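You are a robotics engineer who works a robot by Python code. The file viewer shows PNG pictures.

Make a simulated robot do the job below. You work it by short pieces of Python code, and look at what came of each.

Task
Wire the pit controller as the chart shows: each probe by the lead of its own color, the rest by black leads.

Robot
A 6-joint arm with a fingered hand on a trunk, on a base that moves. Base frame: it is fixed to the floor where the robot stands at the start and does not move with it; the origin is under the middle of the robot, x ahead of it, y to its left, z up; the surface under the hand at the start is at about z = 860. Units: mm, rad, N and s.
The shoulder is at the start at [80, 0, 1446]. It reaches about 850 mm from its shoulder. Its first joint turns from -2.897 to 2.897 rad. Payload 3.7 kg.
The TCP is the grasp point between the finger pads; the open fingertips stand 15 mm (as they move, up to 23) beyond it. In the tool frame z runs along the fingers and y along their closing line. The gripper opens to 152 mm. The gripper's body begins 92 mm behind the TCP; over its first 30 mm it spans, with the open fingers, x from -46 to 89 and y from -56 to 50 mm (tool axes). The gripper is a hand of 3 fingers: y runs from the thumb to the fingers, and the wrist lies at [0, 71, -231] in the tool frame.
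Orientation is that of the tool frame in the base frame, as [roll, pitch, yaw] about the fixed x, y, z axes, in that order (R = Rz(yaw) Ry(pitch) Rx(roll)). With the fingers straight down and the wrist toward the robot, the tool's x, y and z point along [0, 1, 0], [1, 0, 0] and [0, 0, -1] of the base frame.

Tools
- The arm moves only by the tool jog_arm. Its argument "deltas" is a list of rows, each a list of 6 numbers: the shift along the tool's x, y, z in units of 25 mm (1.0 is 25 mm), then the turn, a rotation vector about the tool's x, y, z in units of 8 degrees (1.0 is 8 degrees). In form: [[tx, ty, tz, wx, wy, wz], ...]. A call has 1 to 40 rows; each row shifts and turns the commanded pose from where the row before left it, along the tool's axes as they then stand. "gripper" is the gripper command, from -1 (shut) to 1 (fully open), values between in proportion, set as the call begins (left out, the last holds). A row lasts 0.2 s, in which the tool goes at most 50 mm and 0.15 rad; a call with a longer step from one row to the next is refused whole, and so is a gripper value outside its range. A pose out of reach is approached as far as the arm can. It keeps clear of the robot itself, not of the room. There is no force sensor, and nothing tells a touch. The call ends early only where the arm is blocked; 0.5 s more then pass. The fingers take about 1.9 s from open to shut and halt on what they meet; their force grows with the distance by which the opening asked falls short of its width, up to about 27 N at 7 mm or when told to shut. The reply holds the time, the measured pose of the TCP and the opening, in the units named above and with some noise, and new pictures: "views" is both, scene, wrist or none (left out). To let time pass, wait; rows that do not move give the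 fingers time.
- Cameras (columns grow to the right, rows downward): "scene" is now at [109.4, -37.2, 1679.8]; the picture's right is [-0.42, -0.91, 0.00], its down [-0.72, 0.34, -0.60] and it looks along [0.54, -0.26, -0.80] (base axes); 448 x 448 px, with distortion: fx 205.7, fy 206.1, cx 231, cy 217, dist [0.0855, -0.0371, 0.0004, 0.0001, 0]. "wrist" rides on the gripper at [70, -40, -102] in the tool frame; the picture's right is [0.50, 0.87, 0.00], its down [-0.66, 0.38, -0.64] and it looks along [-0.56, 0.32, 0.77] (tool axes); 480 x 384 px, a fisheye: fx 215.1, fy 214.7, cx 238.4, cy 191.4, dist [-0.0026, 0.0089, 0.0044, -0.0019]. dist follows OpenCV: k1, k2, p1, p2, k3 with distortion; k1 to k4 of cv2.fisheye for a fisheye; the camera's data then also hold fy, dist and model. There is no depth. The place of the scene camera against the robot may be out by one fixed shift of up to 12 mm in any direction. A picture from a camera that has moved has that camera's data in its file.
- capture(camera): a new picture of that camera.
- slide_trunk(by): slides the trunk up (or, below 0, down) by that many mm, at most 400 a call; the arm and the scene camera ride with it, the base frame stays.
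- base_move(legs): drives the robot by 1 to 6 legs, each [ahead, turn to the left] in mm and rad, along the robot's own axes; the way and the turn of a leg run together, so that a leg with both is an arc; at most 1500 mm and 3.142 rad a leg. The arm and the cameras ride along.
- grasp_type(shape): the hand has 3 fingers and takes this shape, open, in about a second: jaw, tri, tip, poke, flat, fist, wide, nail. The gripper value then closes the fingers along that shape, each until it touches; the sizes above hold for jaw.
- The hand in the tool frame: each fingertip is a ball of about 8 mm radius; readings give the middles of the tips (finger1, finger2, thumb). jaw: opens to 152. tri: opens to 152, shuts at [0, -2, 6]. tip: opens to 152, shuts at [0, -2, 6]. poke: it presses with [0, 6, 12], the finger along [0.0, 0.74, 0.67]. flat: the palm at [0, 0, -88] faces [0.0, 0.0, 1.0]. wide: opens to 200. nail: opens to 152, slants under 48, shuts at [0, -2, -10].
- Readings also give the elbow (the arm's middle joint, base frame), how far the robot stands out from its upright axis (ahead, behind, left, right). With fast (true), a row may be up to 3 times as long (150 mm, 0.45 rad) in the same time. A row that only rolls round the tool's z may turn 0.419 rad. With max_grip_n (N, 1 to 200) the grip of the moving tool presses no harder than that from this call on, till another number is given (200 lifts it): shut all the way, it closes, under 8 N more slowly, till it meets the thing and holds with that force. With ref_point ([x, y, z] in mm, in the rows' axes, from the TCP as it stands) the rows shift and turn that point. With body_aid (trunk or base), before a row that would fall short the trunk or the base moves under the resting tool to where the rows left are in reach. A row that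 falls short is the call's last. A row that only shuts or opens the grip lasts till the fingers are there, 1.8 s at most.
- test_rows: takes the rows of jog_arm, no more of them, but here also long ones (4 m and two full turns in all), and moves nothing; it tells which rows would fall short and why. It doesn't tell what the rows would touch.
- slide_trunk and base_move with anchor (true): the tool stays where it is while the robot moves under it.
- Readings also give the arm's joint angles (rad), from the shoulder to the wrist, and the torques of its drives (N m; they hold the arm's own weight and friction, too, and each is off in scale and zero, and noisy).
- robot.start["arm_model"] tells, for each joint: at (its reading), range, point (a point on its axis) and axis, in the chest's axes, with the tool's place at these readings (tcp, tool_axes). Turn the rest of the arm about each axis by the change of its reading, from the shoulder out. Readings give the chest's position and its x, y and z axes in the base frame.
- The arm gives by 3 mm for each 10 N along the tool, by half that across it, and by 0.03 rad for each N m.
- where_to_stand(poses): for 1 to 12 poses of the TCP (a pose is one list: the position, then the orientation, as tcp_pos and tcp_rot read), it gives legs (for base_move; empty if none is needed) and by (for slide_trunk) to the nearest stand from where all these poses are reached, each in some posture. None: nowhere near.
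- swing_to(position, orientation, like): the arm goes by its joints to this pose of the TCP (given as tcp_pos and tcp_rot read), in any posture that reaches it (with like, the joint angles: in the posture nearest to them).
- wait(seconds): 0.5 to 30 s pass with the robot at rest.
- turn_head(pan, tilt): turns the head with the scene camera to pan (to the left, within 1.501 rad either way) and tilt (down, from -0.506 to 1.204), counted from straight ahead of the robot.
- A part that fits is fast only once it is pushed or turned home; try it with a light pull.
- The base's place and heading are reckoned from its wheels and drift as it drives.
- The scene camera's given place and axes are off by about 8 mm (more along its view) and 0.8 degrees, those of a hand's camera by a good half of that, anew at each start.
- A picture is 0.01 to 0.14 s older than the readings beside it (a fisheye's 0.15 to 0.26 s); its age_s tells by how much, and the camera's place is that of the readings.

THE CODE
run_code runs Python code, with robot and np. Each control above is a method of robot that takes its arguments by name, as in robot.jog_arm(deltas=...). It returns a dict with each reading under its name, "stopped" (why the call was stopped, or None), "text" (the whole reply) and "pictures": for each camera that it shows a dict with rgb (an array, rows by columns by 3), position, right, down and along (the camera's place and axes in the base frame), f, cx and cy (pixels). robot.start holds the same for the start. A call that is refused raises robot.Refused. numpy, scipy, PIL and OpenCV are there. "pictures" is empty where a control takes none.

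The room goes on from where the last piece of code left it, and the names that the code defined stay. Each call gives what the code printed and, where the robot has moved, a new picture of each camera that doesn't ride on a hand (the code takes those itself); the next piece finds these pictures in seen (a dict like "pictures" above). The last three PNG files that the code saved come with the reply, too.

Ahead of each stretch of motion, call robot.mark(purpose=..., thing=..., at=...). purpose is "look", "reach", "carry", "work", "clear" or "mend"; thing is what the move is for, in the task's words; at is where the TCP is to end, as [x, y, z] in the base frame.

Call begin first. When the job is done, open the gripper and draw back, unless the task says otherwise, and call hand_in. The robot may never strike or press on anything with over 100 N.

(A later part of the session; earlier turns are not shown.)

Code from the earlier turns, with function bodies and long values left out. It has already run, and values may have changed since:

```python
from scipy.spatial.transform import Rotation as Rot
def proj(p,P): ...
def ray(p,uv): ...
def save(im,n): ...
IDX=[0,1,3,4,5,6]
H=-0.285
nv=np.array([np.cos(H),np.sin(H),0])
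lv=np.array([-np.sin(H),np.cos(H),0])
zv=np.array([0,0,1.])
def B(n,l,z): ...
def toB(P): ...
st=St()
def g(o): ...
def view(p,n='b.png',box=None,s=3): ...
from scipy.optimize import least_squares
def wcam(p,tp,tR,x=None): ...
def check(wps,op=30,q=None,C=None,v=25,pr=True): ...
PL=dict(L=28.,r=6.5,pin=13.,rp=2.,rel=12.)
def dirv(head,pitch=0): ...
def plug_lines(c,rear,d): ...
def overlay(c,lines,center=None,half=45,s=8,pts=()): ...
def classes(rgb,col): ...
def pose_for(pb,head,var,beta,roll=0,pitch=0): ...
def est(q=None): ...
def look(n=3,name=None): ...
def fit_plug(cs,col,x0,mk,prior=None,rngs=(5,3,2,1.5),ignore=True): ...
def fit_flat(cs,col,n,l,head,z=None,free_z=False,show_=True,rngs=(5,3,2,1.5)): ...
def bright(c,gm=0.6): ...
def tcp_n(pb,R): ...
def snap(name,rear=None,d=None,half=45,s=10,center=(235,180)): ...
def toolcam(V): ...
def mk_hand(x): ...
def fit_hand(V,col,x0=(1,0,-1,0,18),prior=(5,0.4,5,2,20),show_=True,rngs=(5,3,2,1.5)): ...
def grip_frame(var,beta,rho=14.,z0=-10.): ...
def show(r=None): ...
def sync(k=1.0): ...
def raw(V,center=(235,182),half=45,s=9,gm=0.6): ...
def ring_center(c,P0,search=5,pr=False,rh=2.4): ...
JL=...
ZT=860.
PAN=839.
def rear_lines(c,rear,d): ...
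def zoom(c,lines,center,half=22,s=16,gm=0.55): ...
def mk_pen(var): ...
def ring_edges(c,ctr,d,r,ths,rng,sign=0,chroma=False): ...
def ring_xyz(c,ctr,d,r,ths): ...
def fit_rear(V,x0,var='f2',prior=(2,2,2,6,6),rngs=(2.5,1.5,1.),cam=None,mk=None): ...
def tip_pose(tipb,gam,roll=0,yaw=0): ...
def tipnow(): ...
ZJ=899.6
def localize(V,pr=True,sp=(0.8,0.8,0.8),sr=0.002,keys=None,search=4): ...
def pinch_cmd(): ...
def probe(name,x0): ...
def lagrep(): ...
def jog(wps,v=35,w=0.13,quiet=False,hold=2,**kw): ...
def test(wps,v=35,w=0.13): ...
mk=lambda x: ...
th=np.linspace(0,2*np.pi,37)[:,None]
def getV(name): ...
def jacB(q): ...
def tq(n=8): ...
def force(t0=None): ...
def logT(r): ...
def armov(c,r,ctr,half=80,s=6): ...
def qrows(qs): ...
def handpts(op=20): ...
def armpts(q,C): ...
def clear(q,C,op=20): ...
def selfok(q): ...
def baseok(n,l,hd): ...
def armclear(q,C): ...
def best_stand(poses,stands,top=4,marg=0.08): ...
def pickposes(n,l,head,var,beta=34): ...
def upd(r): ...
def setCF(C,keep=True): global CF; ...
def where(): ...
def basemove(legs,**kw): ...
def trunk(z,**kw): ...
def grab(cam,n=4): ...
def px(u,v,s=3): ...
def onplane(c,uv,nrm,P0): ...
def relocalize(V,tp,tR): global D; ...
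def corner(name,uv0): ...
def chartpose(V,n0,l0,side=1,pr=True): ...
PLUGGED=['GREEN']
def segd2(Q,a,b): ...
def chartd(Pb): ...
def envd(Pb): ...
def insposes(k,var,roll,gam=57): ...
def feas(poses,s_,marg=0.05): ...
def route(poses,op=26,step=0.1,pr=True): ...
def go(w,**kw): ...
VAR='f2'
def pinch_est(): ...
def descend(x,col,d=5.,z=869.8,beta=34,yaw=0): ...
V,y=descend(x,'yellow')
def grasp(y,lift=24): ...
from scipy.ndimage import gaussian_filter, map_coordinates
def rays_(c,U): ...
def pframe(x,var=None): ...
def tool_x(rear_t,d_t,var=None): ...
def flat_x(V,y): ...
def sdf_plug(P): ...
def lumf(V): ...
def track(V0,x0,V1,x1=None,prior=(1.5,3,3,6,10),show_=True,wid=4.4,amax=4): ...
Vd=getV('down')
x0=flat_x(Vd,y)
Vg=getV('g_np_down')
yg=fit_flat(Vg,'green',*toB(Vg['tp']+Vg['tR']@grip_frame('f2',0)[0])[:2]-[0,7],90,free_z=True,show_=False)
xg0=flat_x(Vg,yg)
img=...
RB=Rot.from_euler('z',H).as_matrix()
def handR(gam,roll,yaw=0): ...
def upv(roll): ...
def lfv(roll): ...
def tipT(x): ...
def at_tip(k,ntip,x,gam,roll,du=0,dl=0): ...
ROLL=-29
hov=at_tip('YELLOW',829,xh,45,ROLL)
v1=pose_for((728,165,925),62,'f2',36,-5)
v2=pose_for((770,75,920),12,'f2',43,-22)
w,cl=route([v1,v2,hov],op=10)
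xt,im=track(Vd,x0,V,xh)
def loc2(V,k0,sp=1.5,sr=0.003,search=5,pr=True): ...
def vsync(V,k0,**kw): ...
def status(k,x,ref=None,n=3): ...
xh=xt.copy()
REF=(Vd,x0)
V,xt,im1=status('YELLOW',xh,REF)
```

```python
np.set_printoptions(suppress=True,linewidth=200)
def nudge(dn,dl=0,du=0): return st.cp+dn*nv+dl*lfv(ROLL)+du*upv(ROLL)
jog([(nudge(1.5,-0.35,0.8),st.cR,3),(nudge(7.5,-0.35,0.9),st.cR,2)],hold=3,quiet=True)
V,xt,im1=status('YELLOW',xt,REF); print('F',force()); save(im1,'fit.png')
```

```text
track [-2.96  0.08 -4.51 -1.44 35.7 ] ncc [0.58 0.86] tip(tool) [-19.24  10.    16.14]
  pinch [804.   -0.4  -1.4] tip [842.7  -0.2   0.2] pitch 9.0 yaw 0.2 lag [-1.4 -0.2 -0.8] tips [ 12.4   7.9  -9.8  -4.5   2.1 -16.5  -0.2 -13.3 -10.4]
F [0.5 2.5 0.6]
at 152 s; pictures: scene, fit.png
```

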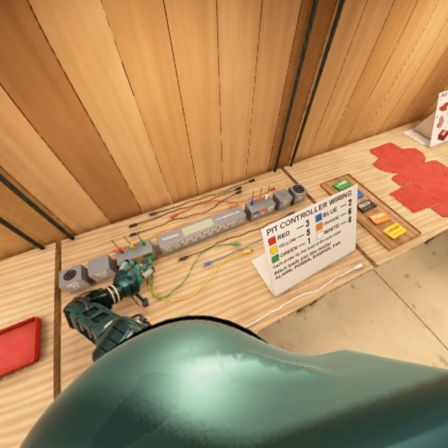

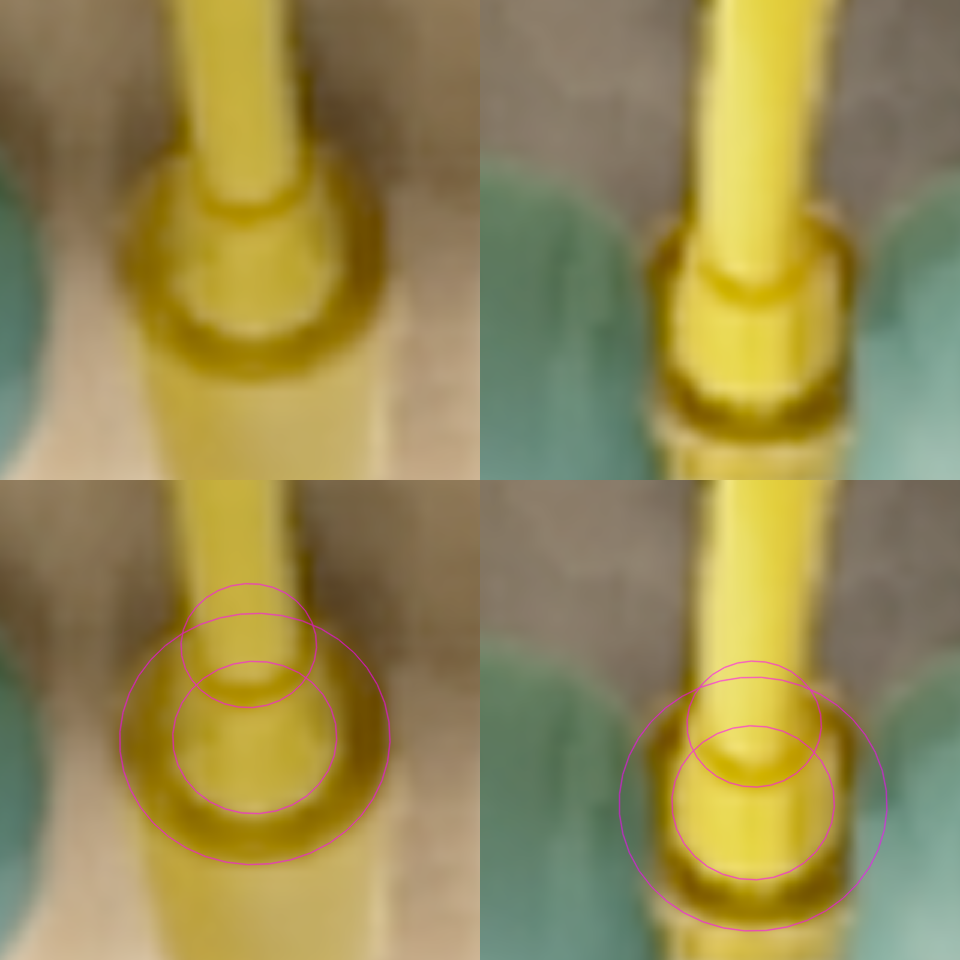

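```python
def at_pinch(k,n,dl,du,gam,yaw=0):
    R=handR(gam,ROLL,yaw); return B(n,JL[k],ZJ)+dl*lfv(ROLL)+du*upv(ROLL)-R@grip_frame(VAR,0)[0],R
jog([at_pinch('YELLOW',807,-0.1,4.3,51,-1.5)+(1.6,)],hold=3,quiet=True)
xp=xt.copy(); xp[4]=49; xp[2]=-4
V,xt2,im1=status('YELLOW',xp,REF); print('F',force()); save(im1,'fit.png')
```

```text
track [-3.48 -0.17 -2.36 -2.73 47.87] ncc [0.1  0.44] tip(tool) [-15.56   6.5   19.74]
  pinch [806.1   0.2   4.9] tip [844.2  -1.    4.6] pitch 3.2 yaw -1.2 lag [-0.9  0.3  0.6] tips [ 12.4   7.9  -9.8  -8.    3.4 -10.1   0.  -12.6 -10.5]
F [-1.5  0.1 -0.3]
at 154 s; pictures: scene, fit.png
```

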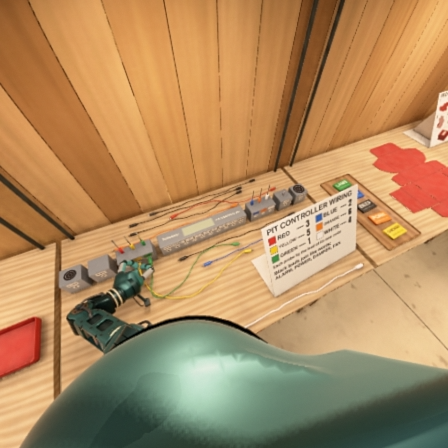

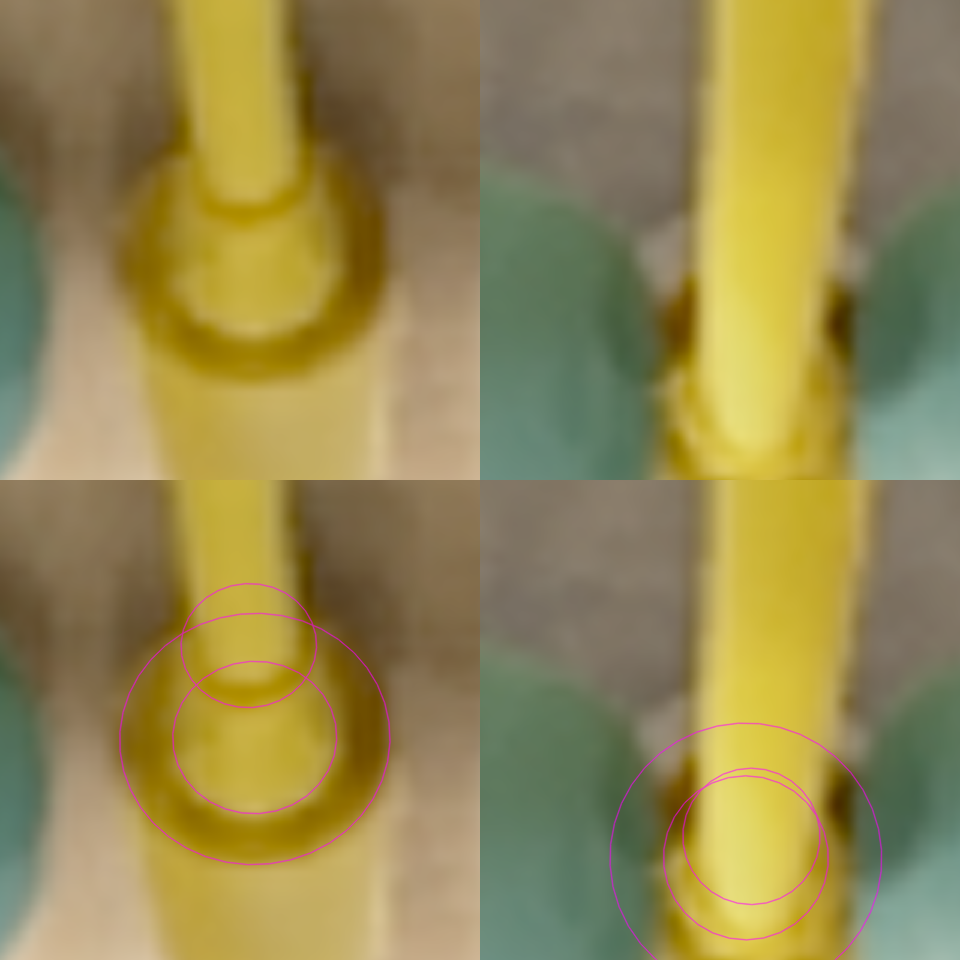

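```python
def axisview(V,k,nr,s=14,half=26):
    tp,tR=loc2(V,k,pr=False,sp=2.5); c=wcam(V,tp,tR); R0=B(nr,JL[k],ZJ); cir=lambda P,r:P+r*(np.cos(th)*lv+np.sin(th)*zv)
    lines=[cir(B(PAN,JL[k],ZJ),9.2),cir(R0,6.1),cir(R0-10.5*nv,2.8)]; ctr=(235,184)
    a=overlay(bright(c,0.8),lines,center=ctr,half=half,s=s); b=overlay(bright(c,0.8),[np.array([R0,R0])],center=ctr,half=half,s=s)
    return np.hstack([a,b])
save(axisview(V,'YELLOW',803),'z.png'); view(V,'w.png',s=2)
```

```text
at 154 s; pictures: z.png, w.png
```

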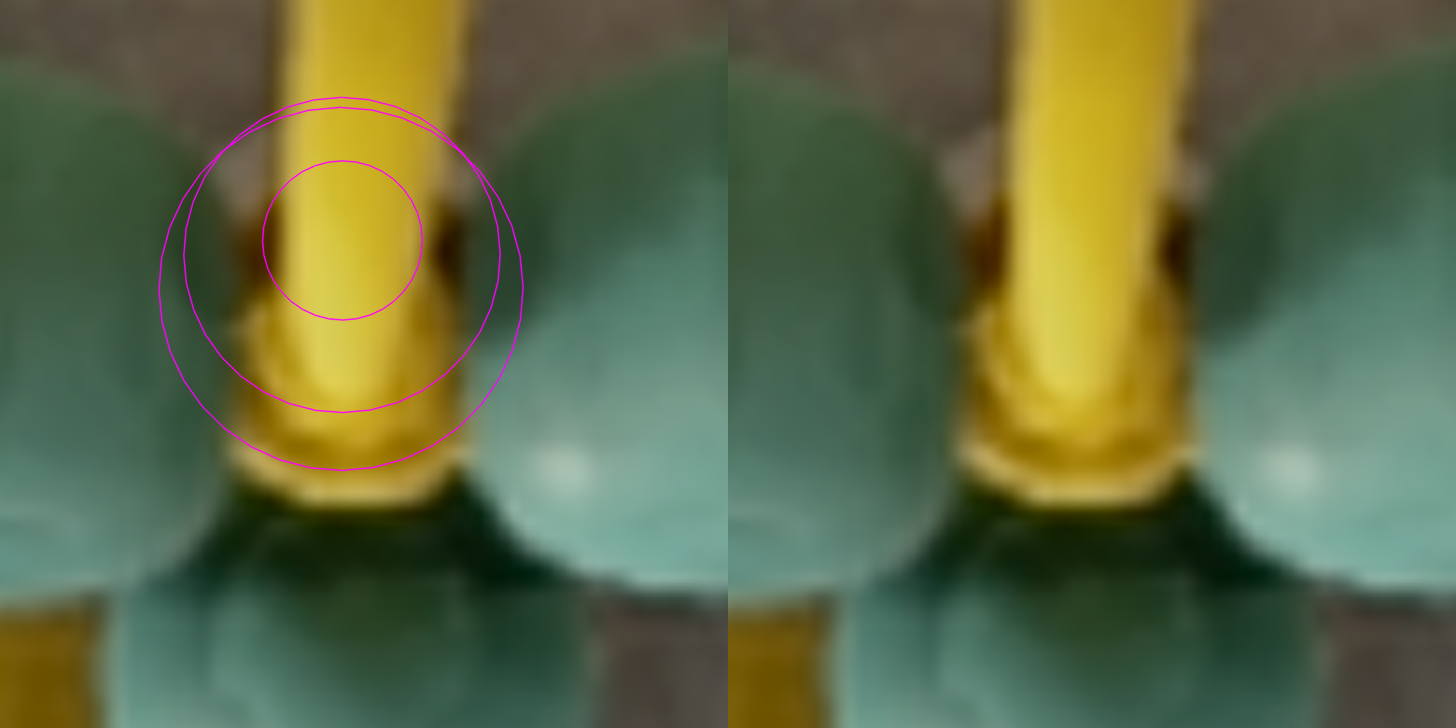

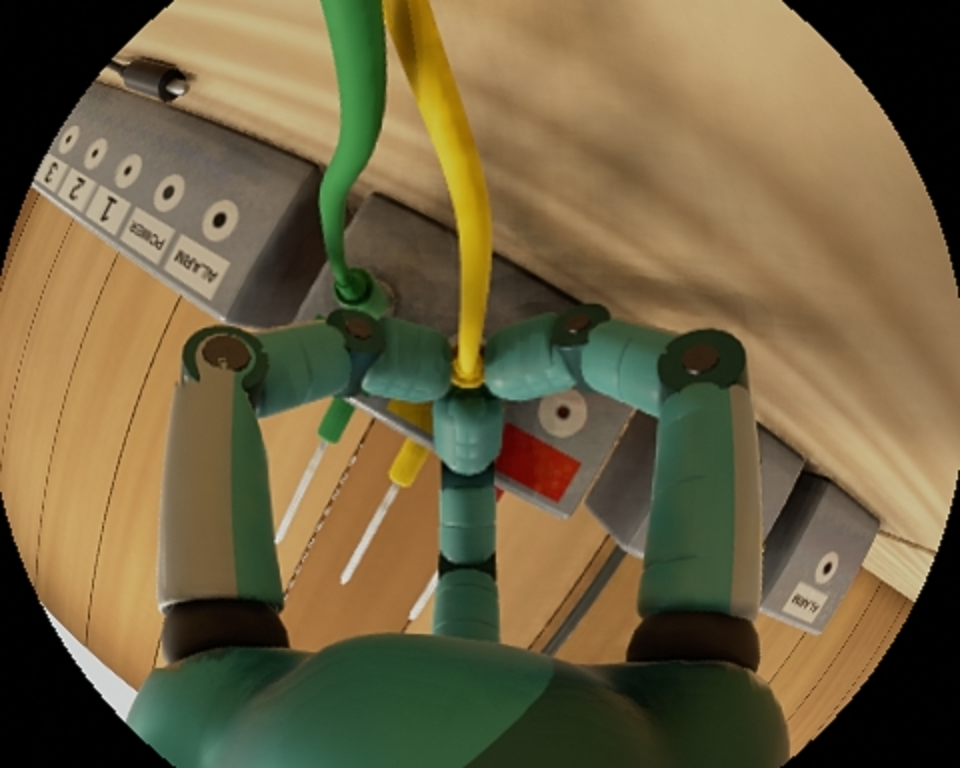

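```python
w=[at_pinch('YELLOW',808,-0.1,1.2,55,-1)+(2,),at_pinch('YELLOW',814,-0.1,1.2,55,-1)+(2.5,)]
check(w,op=9)
jog(w,hold=3,quiet=True)
V,_,_=status('YELLOW',np.array([-3,0,-1.2,0,55])); print('F',force()); save(axisview(V,'YELLOW',806.4),'z.png')
```

```text
ik err 0.0002 margins [2.14 1.61 0.59 1.7  0.41 2.92] maxstep 0.05 qend [-0.72  0.49  0.    0.63 -1.17 -1.58  0.08] {'table': 6, 'wall': 266, 'boxes': -2, 'probes': 40, 'chart': 371, 'plugs': 3}
  pinch [809.9   0.5   1.1] tip [848.4   1.1  -0.2] pitch -0.1 yaw 0.9 lag [-4.1  0.6 -0.2] tips [ 12.3   7.1 -10.7  -7.5   3.2 -11.8   0.  -12.6 -10.5]
F [ 4.3 -0.1 -1. ]
at 156 s; pictures: scene, z.png
```

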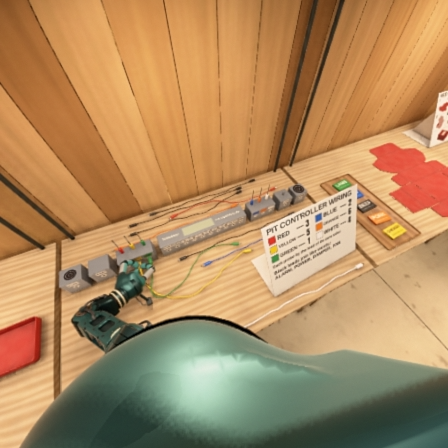

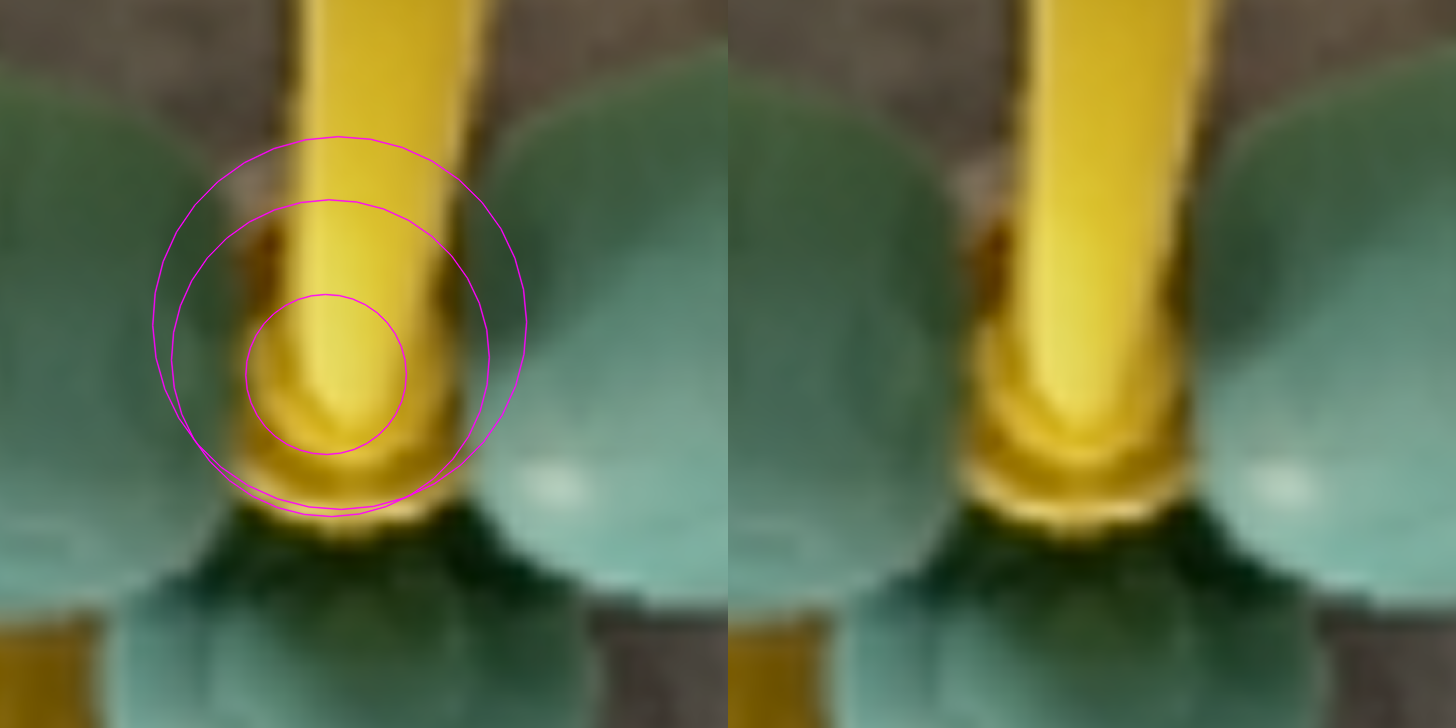

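```python
ims=[]
for i in range(2):
    jog([(nudge(3.5,-0.3 if i==0 else 0,0),st.cR,2)],hold=2,quiet=True)
    V,_,_=status('YELLOW',np.array([-3,0,-1.2,0,55])); print('F',force()); ims.append(axisview(V,'YELLOW',809,s=10)[:,:520])
save(np.hstack(ims),'z.png')
```

```text
pinch [810.8   0.3   1.3] tip [849.3   1.   -0.1] pitch -0.3 yaw 1.1 lag [-6.7  0.7 -0. ] tips [ 12.3   7.1 -10.7  -7.5   3.2 -11.8   0.  -13.1 -11.9]
F [ 7.4 -1.1 -0.9]
  pinch [812.4   0.5   1.1] tip [850.8   1.2  -0.2] pitch -0.1 yaw 1.1 lag [-8.6  0.9 -0.2] tips [ 12.3   7.1 -10.7  -7.5   3.2 -11.8   0.  -13.1 -11.9]
F [12.5 -1.4 -1. ]
at 159 s; pictures: scene, z.png
```

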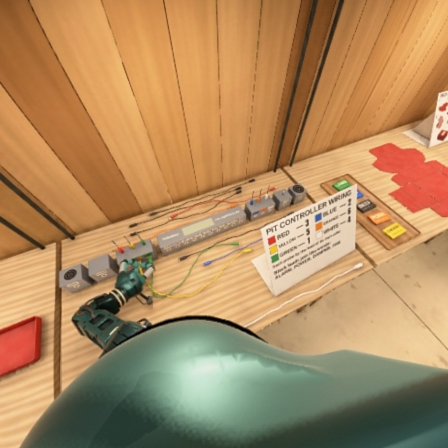

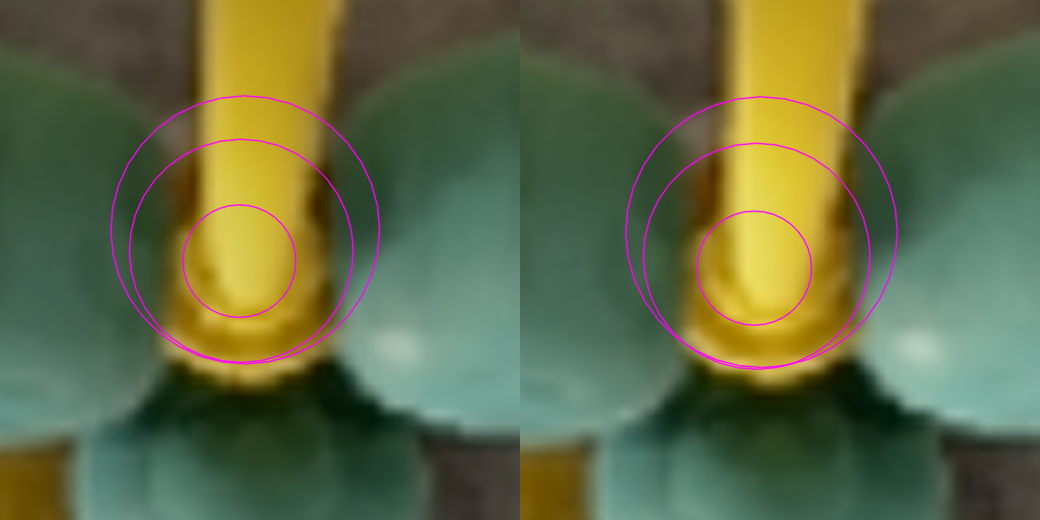

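```python
ims=[]
for i in range(2):
    jog([(nudge(3.5,-0.2,0),st.cR,2)],hold=2,quiet=True)
    V,_,_=status('YELLOW',np.array([-3,0,-1.2,0,55])); print('F',force()); ims.append(axisview(V,'YELLOW',811,s=10)[:,:520])
save(np.hstack(ims),'z.png')
```

```text
pinch [817.7   0.4   0.8] tip [856.2   1.   -0.5] pitch -0.2 yaw 1.0 lag [-6.8  1.  -0.4] tips [ 11.6   7.2 -10.   -2.3   1.1 -19.1   0.3 -14.2 -10.3]
F [ 9.5  0.1 -2.9]
  pinch [817.9   0.2   0.9] tip [856.4   1.   -0.6] pitch -0.4 yaw 1.1 lag [-10.1   1.1  -0.4] tips [ 11.6   7.2 -10.   -2.3   1.1 -19.1   0.3 -14.2 -10.3]
F [15.3 -0.9 -2.2]
at 162 s; pictures: scene, z.png
```

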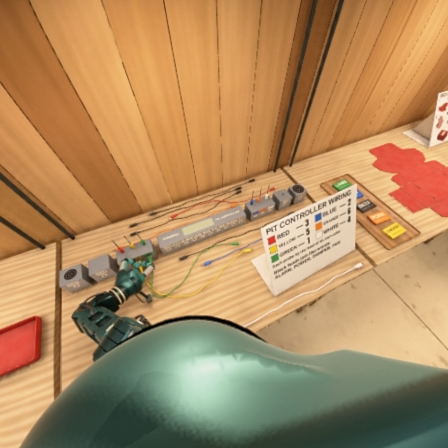

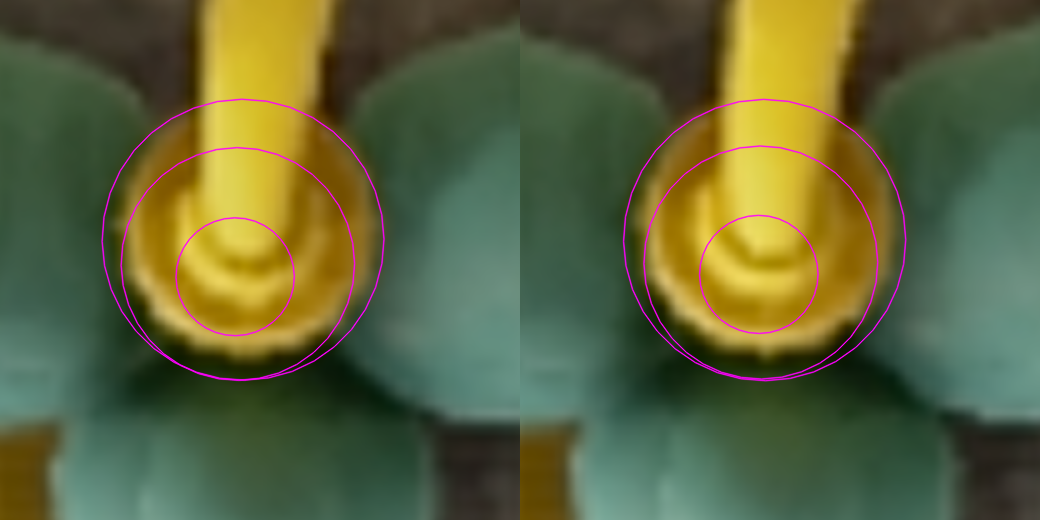

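```python
jog([(nudge(-10.5),st.cR,6)],hold=0,quiet=True)
jog([(st.cp,st.cR),(st.cp,st.cR),at_pinch('YELLOW',796,-0.6,-0.2,55)+(8,)],hold=2,gripper=g(20),quiet=True)
V,_,_=status('YELLOW',np.array([10,0,0,0,55])); a=axisview(V,'YELLOW',806.4,s=10,half=32)[:,:640]
jog([],hold=3,gripper=g(9),max_grip_n=25,quiet=True)
V,_,_=status('YELLOW',np.array([10,0,0,0,55])); b=axisview(V,'YELLOW',811,s=10,half=32)[:,:640]
T0q=np.array(st.r['joint torques'])[IDX]
save(np.hstack([a,b]),'z.png')
```

```text
pinch [794.3  -0.6  -1.3] tip [845.8  -0.6  -1.3] pitch 0.0 yaw 0.0 lag [-1.7  0.  -1.1] tips [ 16.4   8.4 -10.1 -14.7   9.1  -9.7  -0.3 -18.6 -10. ]
  pinch [794.8  -0.3  -1. ] tip [846.3  -0.3  -1. ] pitch 0.0 yaw 0.0 lag [-1.2  0.3 -0.8] tips [ 11.2   5.7  -9.8 -10.8   6.   -9.4   0.5 -12.8 -10.1]
at 166 s; pictures: scene, z.png
```

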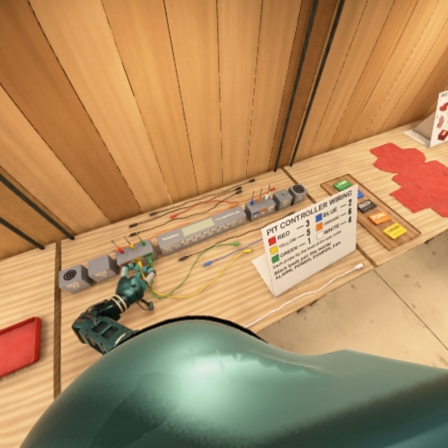

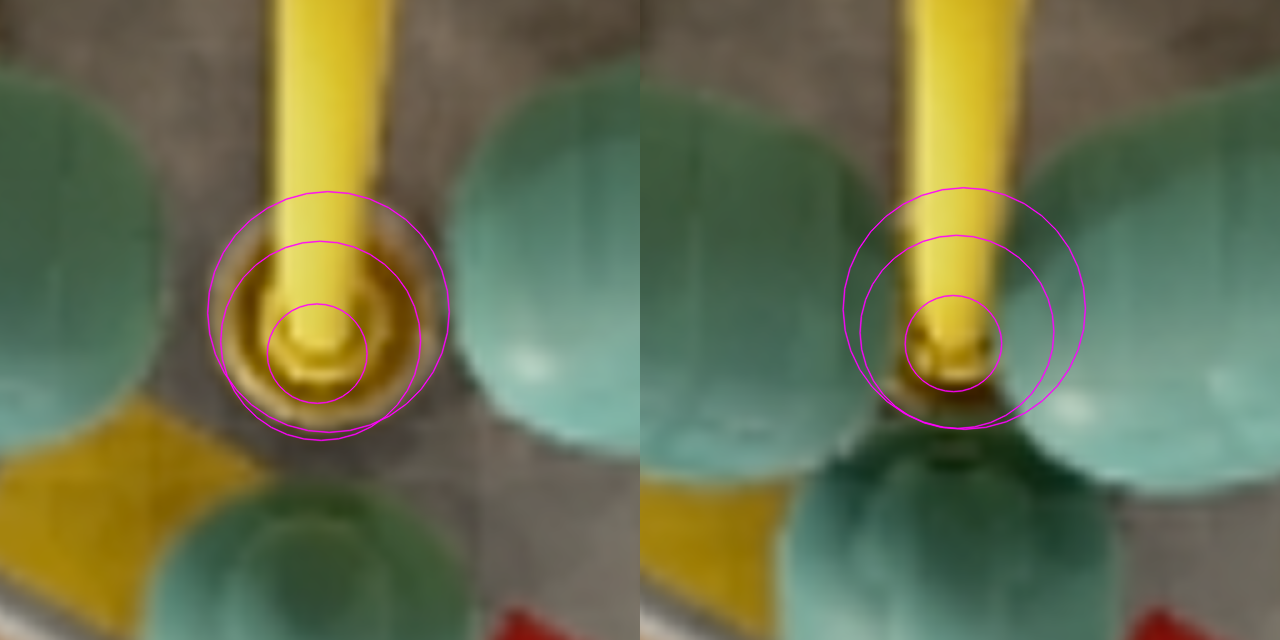

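```python
ims=[]
for dn in(10,4,4,4):
    jog([(nudge(dn),st.cR,4)],hold=2,quiet=True)
    V,_,_=status('YELLOW',np.array([6.5,0,0,0,55])); print('F',force()); ims.append(axisview(V,'YELLOW',811,s=8)[:,:416])
save(np.hstack(ims),'z.png')
```

```text
pinch [803.1  -0.1   0.1] tip [851.1  -0.    0.1] pitch -0.0 yaw 0.1 lag [-2.9  0.5  0.3] tips [ 12.3   7.  -10.2 -10.8   6.   -9.4   0.5 -12.8 -10.1]
F [ 4.  -0.2  0.7]
  pinch [807.9  -0.4  -0.2] tip [855.9  -0.3  -0.2] pitch 0.0 yaw 0.1 lag [-2.1  0.2  0. ] tips [ 11.9   7.   -9.4 -10.8   6.   -9.4   0.8 -14.6 -10.1]
F [ 3.  -0.5  0.5]
  pinch [811.1  -0.2   0.4] tip [859.1  -0.2   0.6] pitch 0.2 yaw -0.0 lag [-2.9  0.4  0.7] tips [ 11.9   7.   -9.4 -10.3   6.8 -11.6   0.1 -12.9 -10.7]
F [ 6.9 -0.5 -0.9]
  pinch [811.5  -0.3   0.1] tip [859.5  -0.3   0.4] pitch 0.4 yaw 0.0 lag [-6.5  0.3  0.4] tips [ 12.2   6.6 -10.5 -10.3   6.8 -11.6   0.1 -12.9 -10.7]
F [11.5 -1.2 -0.6]
at 171 s; pictures: scene, z.png
```

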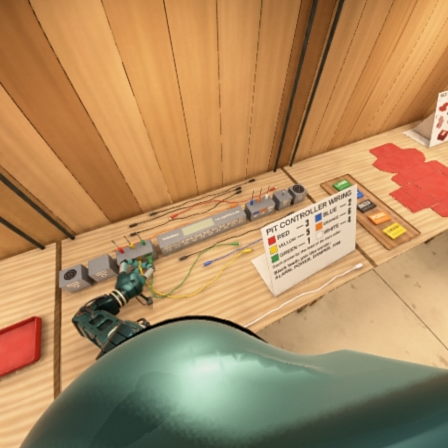

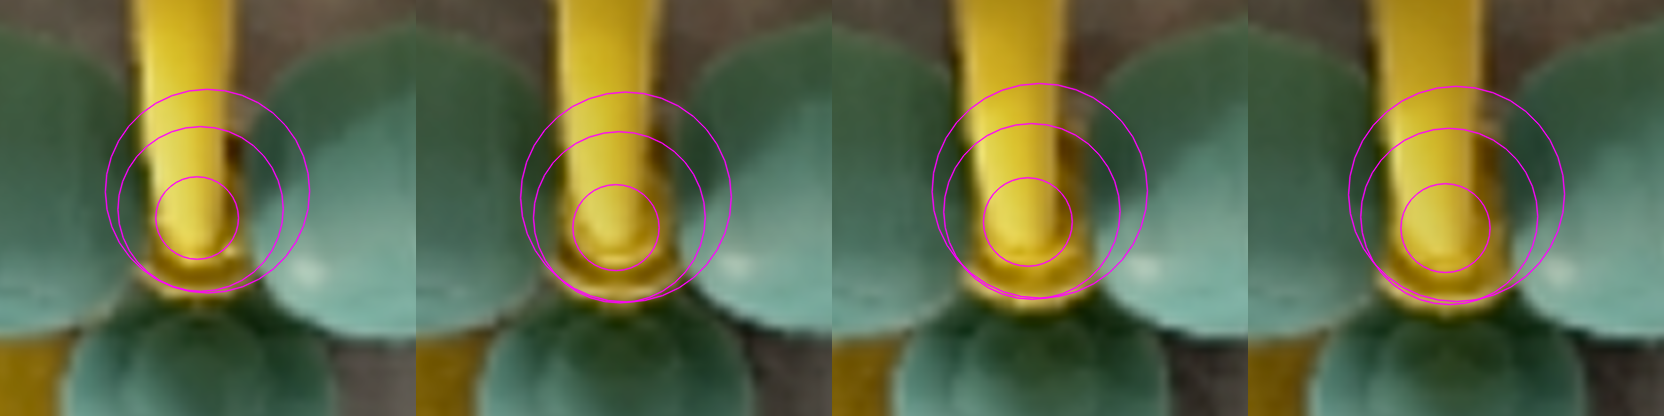

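```python
def seat(V,k,col,show_=True):
    tp,tR=loc2(V,k,pr=False,sp=2.5); c=wcam(V,tp,tR)
    mk=lambda x:(B(x[0],x[1],x[2]),(lambda d:d/np.linalg.norm(d))(B(PAN+8,JL[k],ZJ)-B(x[0],x[1],x[2])))
    x,sd,ms,e=fit_plug([c],col,np.array([809,JL[k],ZJ-0.5]),mk,prior=[10,0.5,0.5],rngs=(3,2,1.5)); print('seat',k,'rear',x.round(1),'sd',sd.round(1),'med %.2f'%e)
    u=proj(c,B(824,JL[k],ZJ)); rg=B(PAN,JL[k],ZJ)+9.2*(np.cos(th)*lv+np.sin(th)*zv)
    return np.hstack([overlay(bright(c,0.75),plug_lines(c,B(n_,JL[k],ZJ),nv)[:2]+[rg],center=u,half=24,s=11) for n_ in(811,806.5)]+[overlay(bright(c,0.75),[np.array([rg[0],rg[0]])],center=u,half=24,s=11)])
side=pose_for((790,5,940),10,'f2',48,-10)
robot.mark(purpose='clear',thing='yellow lead plug in the YELLOW jack',at=list(map(float,side[0])))
w=[(nudge(-6),st.cR,6),(nudge(-7),st.cR,6),(nudge(-16,0,14),st.cR,9),side+(22,)]
check(w,op=24)
go(w,hold=3,gripper=g(24))
V=look(5,'y seat'); save(seat(V,'YELLOW','yellow'),'z.png'); view(V,'w.png',s=2)
```

```text
ik err 0.0002 margins [2.11 1.26 0.56 1.7  0.35 2.46] maxstep 0.3 qend [-0.5   0.11  0.    1.58 -0.86 -1.52 -0.54] {'table': 0, 'wall': 263, 'boxes': -2, 'probes': 37, 'chart': 316, 'plugs': 0}
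test(7 rows): every row is in reach
t 172.8 pinch [789.3   5.  940.3] fk-cmd [-0.7  0.   0.3] [0.03 0.22 0.11] open 26.1 rho [20.8 20.8 21.1] z [-10.2 -10.3  -9.3] tipz [934.5 960.9 940.4] 
   q [-0.499, 0.11, 0.0, 1.58, -0.855, -1.52, -0.548] tq [-0.92, 8.98, -0.05, 4.5, -0.77, 0.34, 0.1]
seat YELLOW rear [810.2  49.  897.9] sd [1.  0.5 0.4] med 0.31
at 173 s; pictures: scene, z.png, w.png
```

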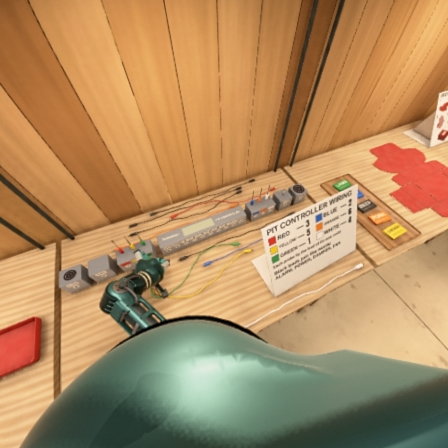

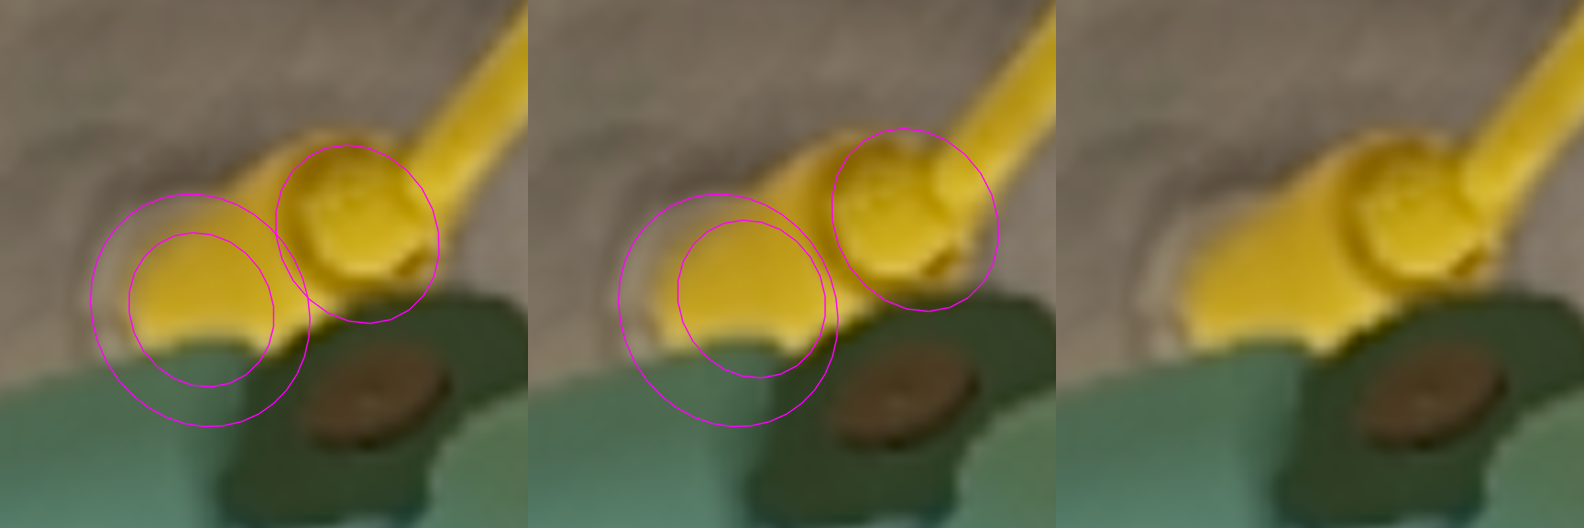

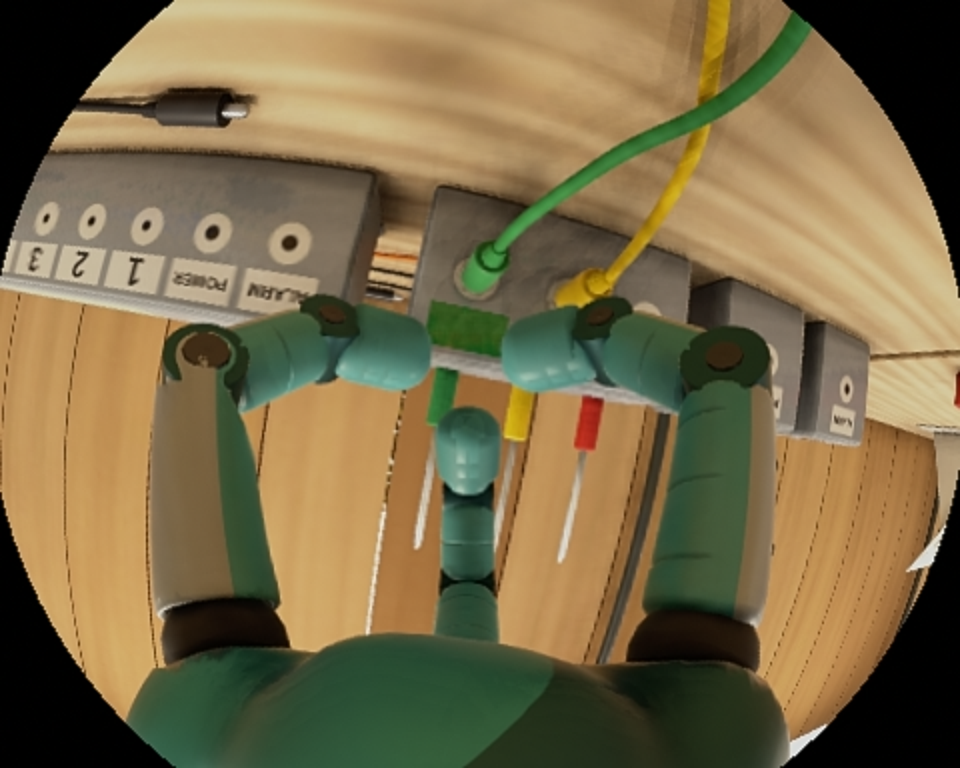

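```python
PLUGGED.append('YELLOW'); ROLL=0
pre=pose_for((788,-117,908),56,'f2',34); v1=pose_for((785,-75,940),42,'f2',38)
w,cl=route([v1,pre],op=30)
robot.mark(purpose='reach',thing='left plug of the front black lead',at=list(map(float,pre[0])))
go(w,hold=3,gripper=g(30))
V=look(4,'b0L'); tp,tR=vsync(V,'cALARM'); V['tp'],V['tR']=tp,tR; V=wcam(V,tp,tR)
x=fit_flat(V,'black',798,-120,88,rngs=(7,5,3,2,1.5)); view(V,'w.png',s=2)
```

```text
rows 10 qend [ 0.19  0.15  0.    1.55 -0.07 -1.09 -2.03] {'table': 36, 'wall': 277, 'boxes': 16, 'probes': 51, 'chart': 165, 'plugs': 21} selfok True
test(10 rows): every row is in reach
t 175.4 pinch [ 788.1 -115.6  908.2] fk-cmd [0.1 1.4 0.2] [-0.07  0.04 -0.16] open 29.0 rho [24.3 22.5 23.3] z [-10.3 -10.   -9.4] tipz [905.7 924.6 905.2] 
   q [0.183, 0.155, 0.0, 1.553, -0.077, -1.094, -2.023] tq [-0.52, 8.94, -0.46, 5.46, -0.06, 0.67, 0.07]
loc2 [-0.   -1.56  0.19] [-0.01 -0.   -0.01] [('j3', [-0.0, -0.0])]
base [ 264.2  -86.6 1445.5] hd -0.7
plug black rear n,l,head,z [ 795.3 -123.4   89.5  866.1] sd [0.17 0.17 0.57 0.01] med 0.17 [34]
at 175 s; pictures: scene, fit.png, w.png
```

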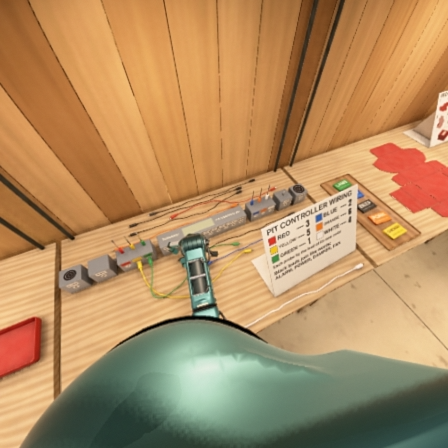

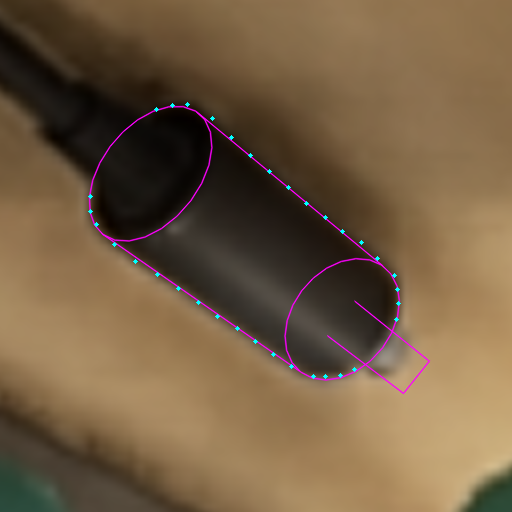

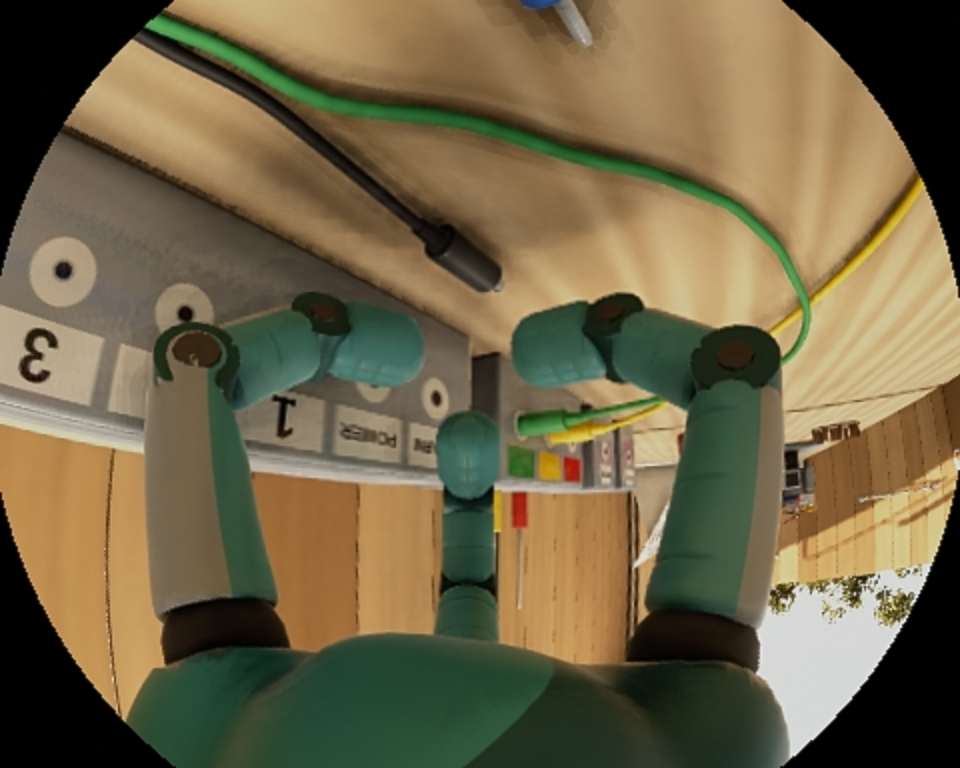

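```python
w=[pose_for((795,-108,885),56,'f2',34)+(12,),pose_for((795,-108,872.5),56,'f2',34)+(7,),pose_for((770,-112,872.5),58,'f2',34)+(6,)]
check(w,op=30)
robot.mark(purpose='work',thing='draw the black plug away from the panel',at=list(map(float,w[-1][0])))
jog(w,hold=3)
V=look(4,'b0L2'); view(V,'w.png',s=2)
x=fit_flat(V,'black',773,-122,70,rngs=(12,9,5,3,2,1.5))
```

```text
ik err 0.0000 margins [2.67 1.26 1.06 2.76 0.96 0.94] maxstep 0.06 qend [ 0.19  0.11  0.    1.48 -0.05 -0.97 -2.06] {'table': 0, 'wall': 277, 'boxes': 9, 'probes': 88, 'chart': 149, 'plugs': 69}
t 178.1 pinch [ 769.1 -112.6  872.5] fk-cmd [-0.9 -0.6 -0. ] [-0.11  0.1   0.05] open 29.0 rho [24.3 22.5 23.3] z [-10.3 -10.   -9.4] tipz [870.  888.9 869.5] 
   q [0.19, 0.11, 0.0, 1.477, -0.052, -0.972, -2.066] tq [-0.34, 8.87, -0.77, 4.65, 0.11, 0.63, 0.07]
plug black rear n,l,head,z [ 761.2 -140.4   73.   866.1] sd [0.3  0.36 0.72 0.01] med 0.69 [20]
at 178 s; pictures: scene, w.png, fit.png
```

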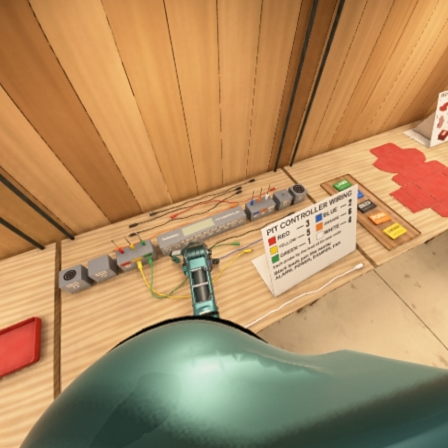

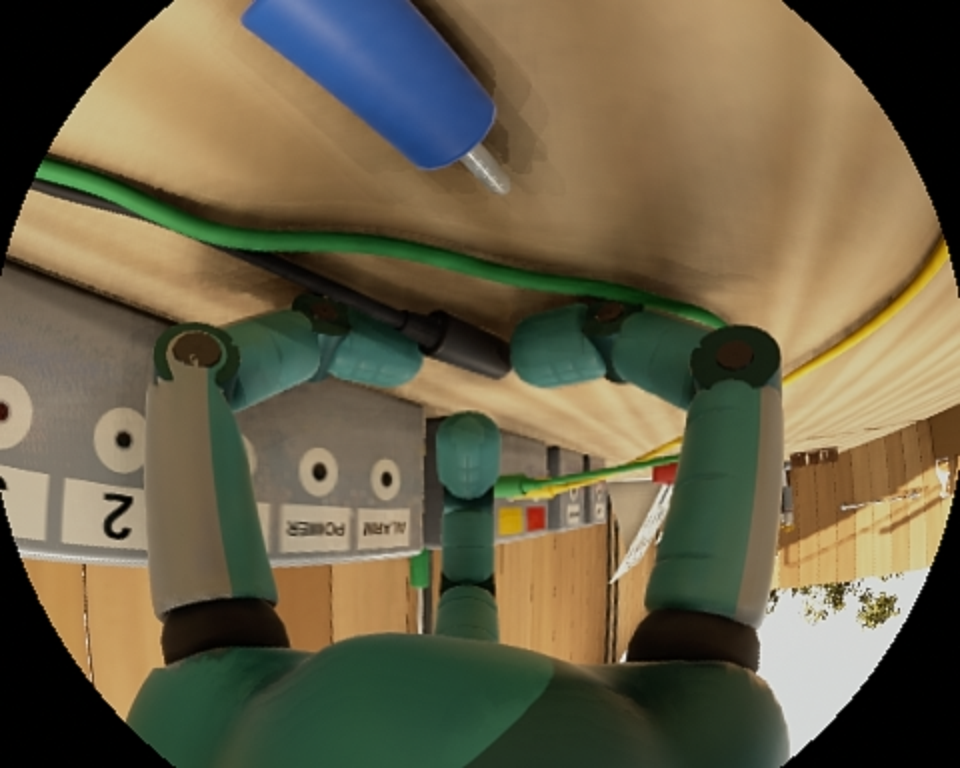

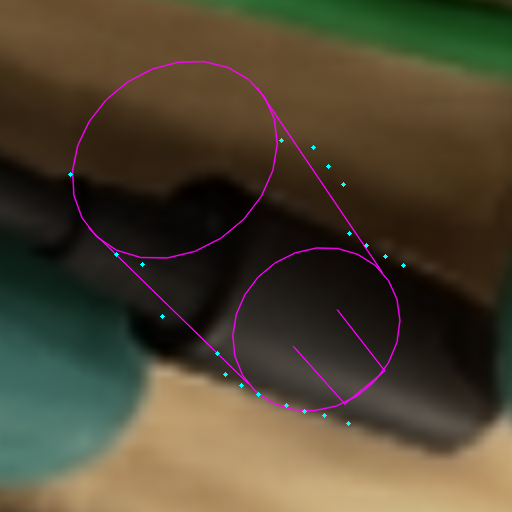

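```python
def find_plug(V,col,n,l,head,dp=16,dh=35,z=None,**kw):
    z=ZT+PL['r'] if z is None else z
    p,ign=classes(V['rgb'],col); p=np.where(ign,np.nan,p).astype(np.float32); best=[]
    A=np.array([1.5,5,9,14,19,23,26.5])
    for h in np.arange(head-dh,head+dh+1,4.):
        d=dirv(h); s=np.cross(d,B(n,l,z)-V['position']); s/=np.linalg.norm(s)
        ins=np.array([a*d+r*s for a in A for r in(-4.8,-2.5,0,2.5,4.8)]); outs=np.array([a*d+r*s for a in np.r_[-6,A,33] for r in(-8,8)])
        N,L=np.meshgrid(np.arange(n-dp,n+dp+.1,1.5),np.arange(l-dp,l+dp+.1,1.5)); R0=N.reshape(-1,1)*nv+L.reshape(-1,1)*lv+z*zv
        def sm(Q,fill):
            u=proj(V,(R0[:,None]+Q[None]).reshape(-1,3)); v=p[np.clip(np.round(u[:,1]).astype(int),0,383),np.clip(np.round(u[:,0]).astype(int),0,479)]
            return np.nan_to_num(v,nan=fill).reshape(len(R0),-1).mean(1)
        sc=sm(ins,0.5)-sm(outs,0.15); i=sc.argmax(); best.append((sc[i],N.ravel()[i],L.ravel()[i],h))
    b=max(best); print('coarse',np.round(b,2))
    return fit_flat(V,col,b[1],b[2],b[3],z=z,rngs=(4,3,2,1.5),**kw)
x=find_plug(V,'black',773,-122,90)
```

```text
coarse [   0.53  767.5  -127.5    91.  ]
plug black rear n,l,head,z [ 770.2 -127.3   97.8  866.1] sd [0.2  0.18 0.76 0.01] med 0.14 [27]
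at 178 s; pictures: fit.png
```

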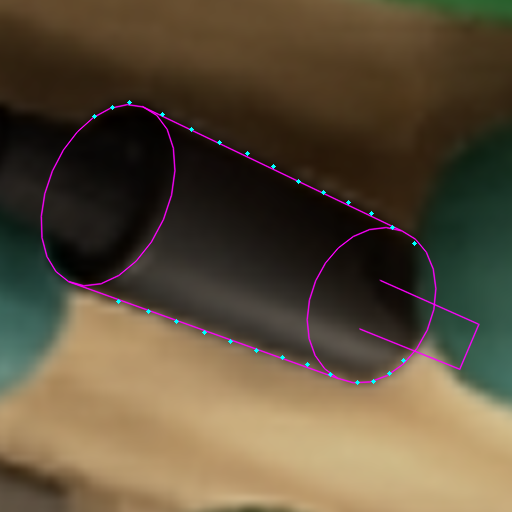

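```python
w=[pose_for((762,-117,872.3),78,'f2',34)+(6,),pose_for((759.5,-123,872.3),96,'f2',34)+(6,)]
check(w,op=26)
robot.mark(purpose='reach',thing='left plug of the front black lead',at=list(map(float,w[-1][0])))
jog(w,hold=3,gripper=g(26))
V=look(4,'b0L3'); view(V,'w.png',s=2)
x=find_plug(V,'black',765,-127,98,dp=8,dh=20)
```

```text
ik err 0.0076 margins [2.53 1.27 1.1  2.41 0.93 0.  ] maxstep 0.14 qend [ 0.33  0.28  0.    1.25  0.45 -1.08 -3.  ] {'table': 0, 'wall': 278, 'boxes': 10, 'probes': 113, 'chart': 121, 'plugs': 77}
t 180.2 pinch [ 758.8 -123.3  872.8] fk-cmd [-0.7 -0.3  0.5] [-0.24  0.07  0.1 ] open 26.5 rho [21.8 20.4 21.2] z [-9.7 -8.6 -9.1] tipz [870.4 886.8 870.2] 
   q [0.328, 0.276, 0.0, 1.25, 0.449, -1.084, -3.007] tq [0.14, 9.81, -0.89, 4.5, 0.41, 0.45, -0.03]
coarse [   0.83  761.5  -120.     94.  ]
plug black rear n,l,head,z [ 764.  -128.9   96.7  866.1] sd [0.12 0.28 0.36 0.01] med 0.15 [31]
at 180 s; pictures: scene, w.png, fit.png
```

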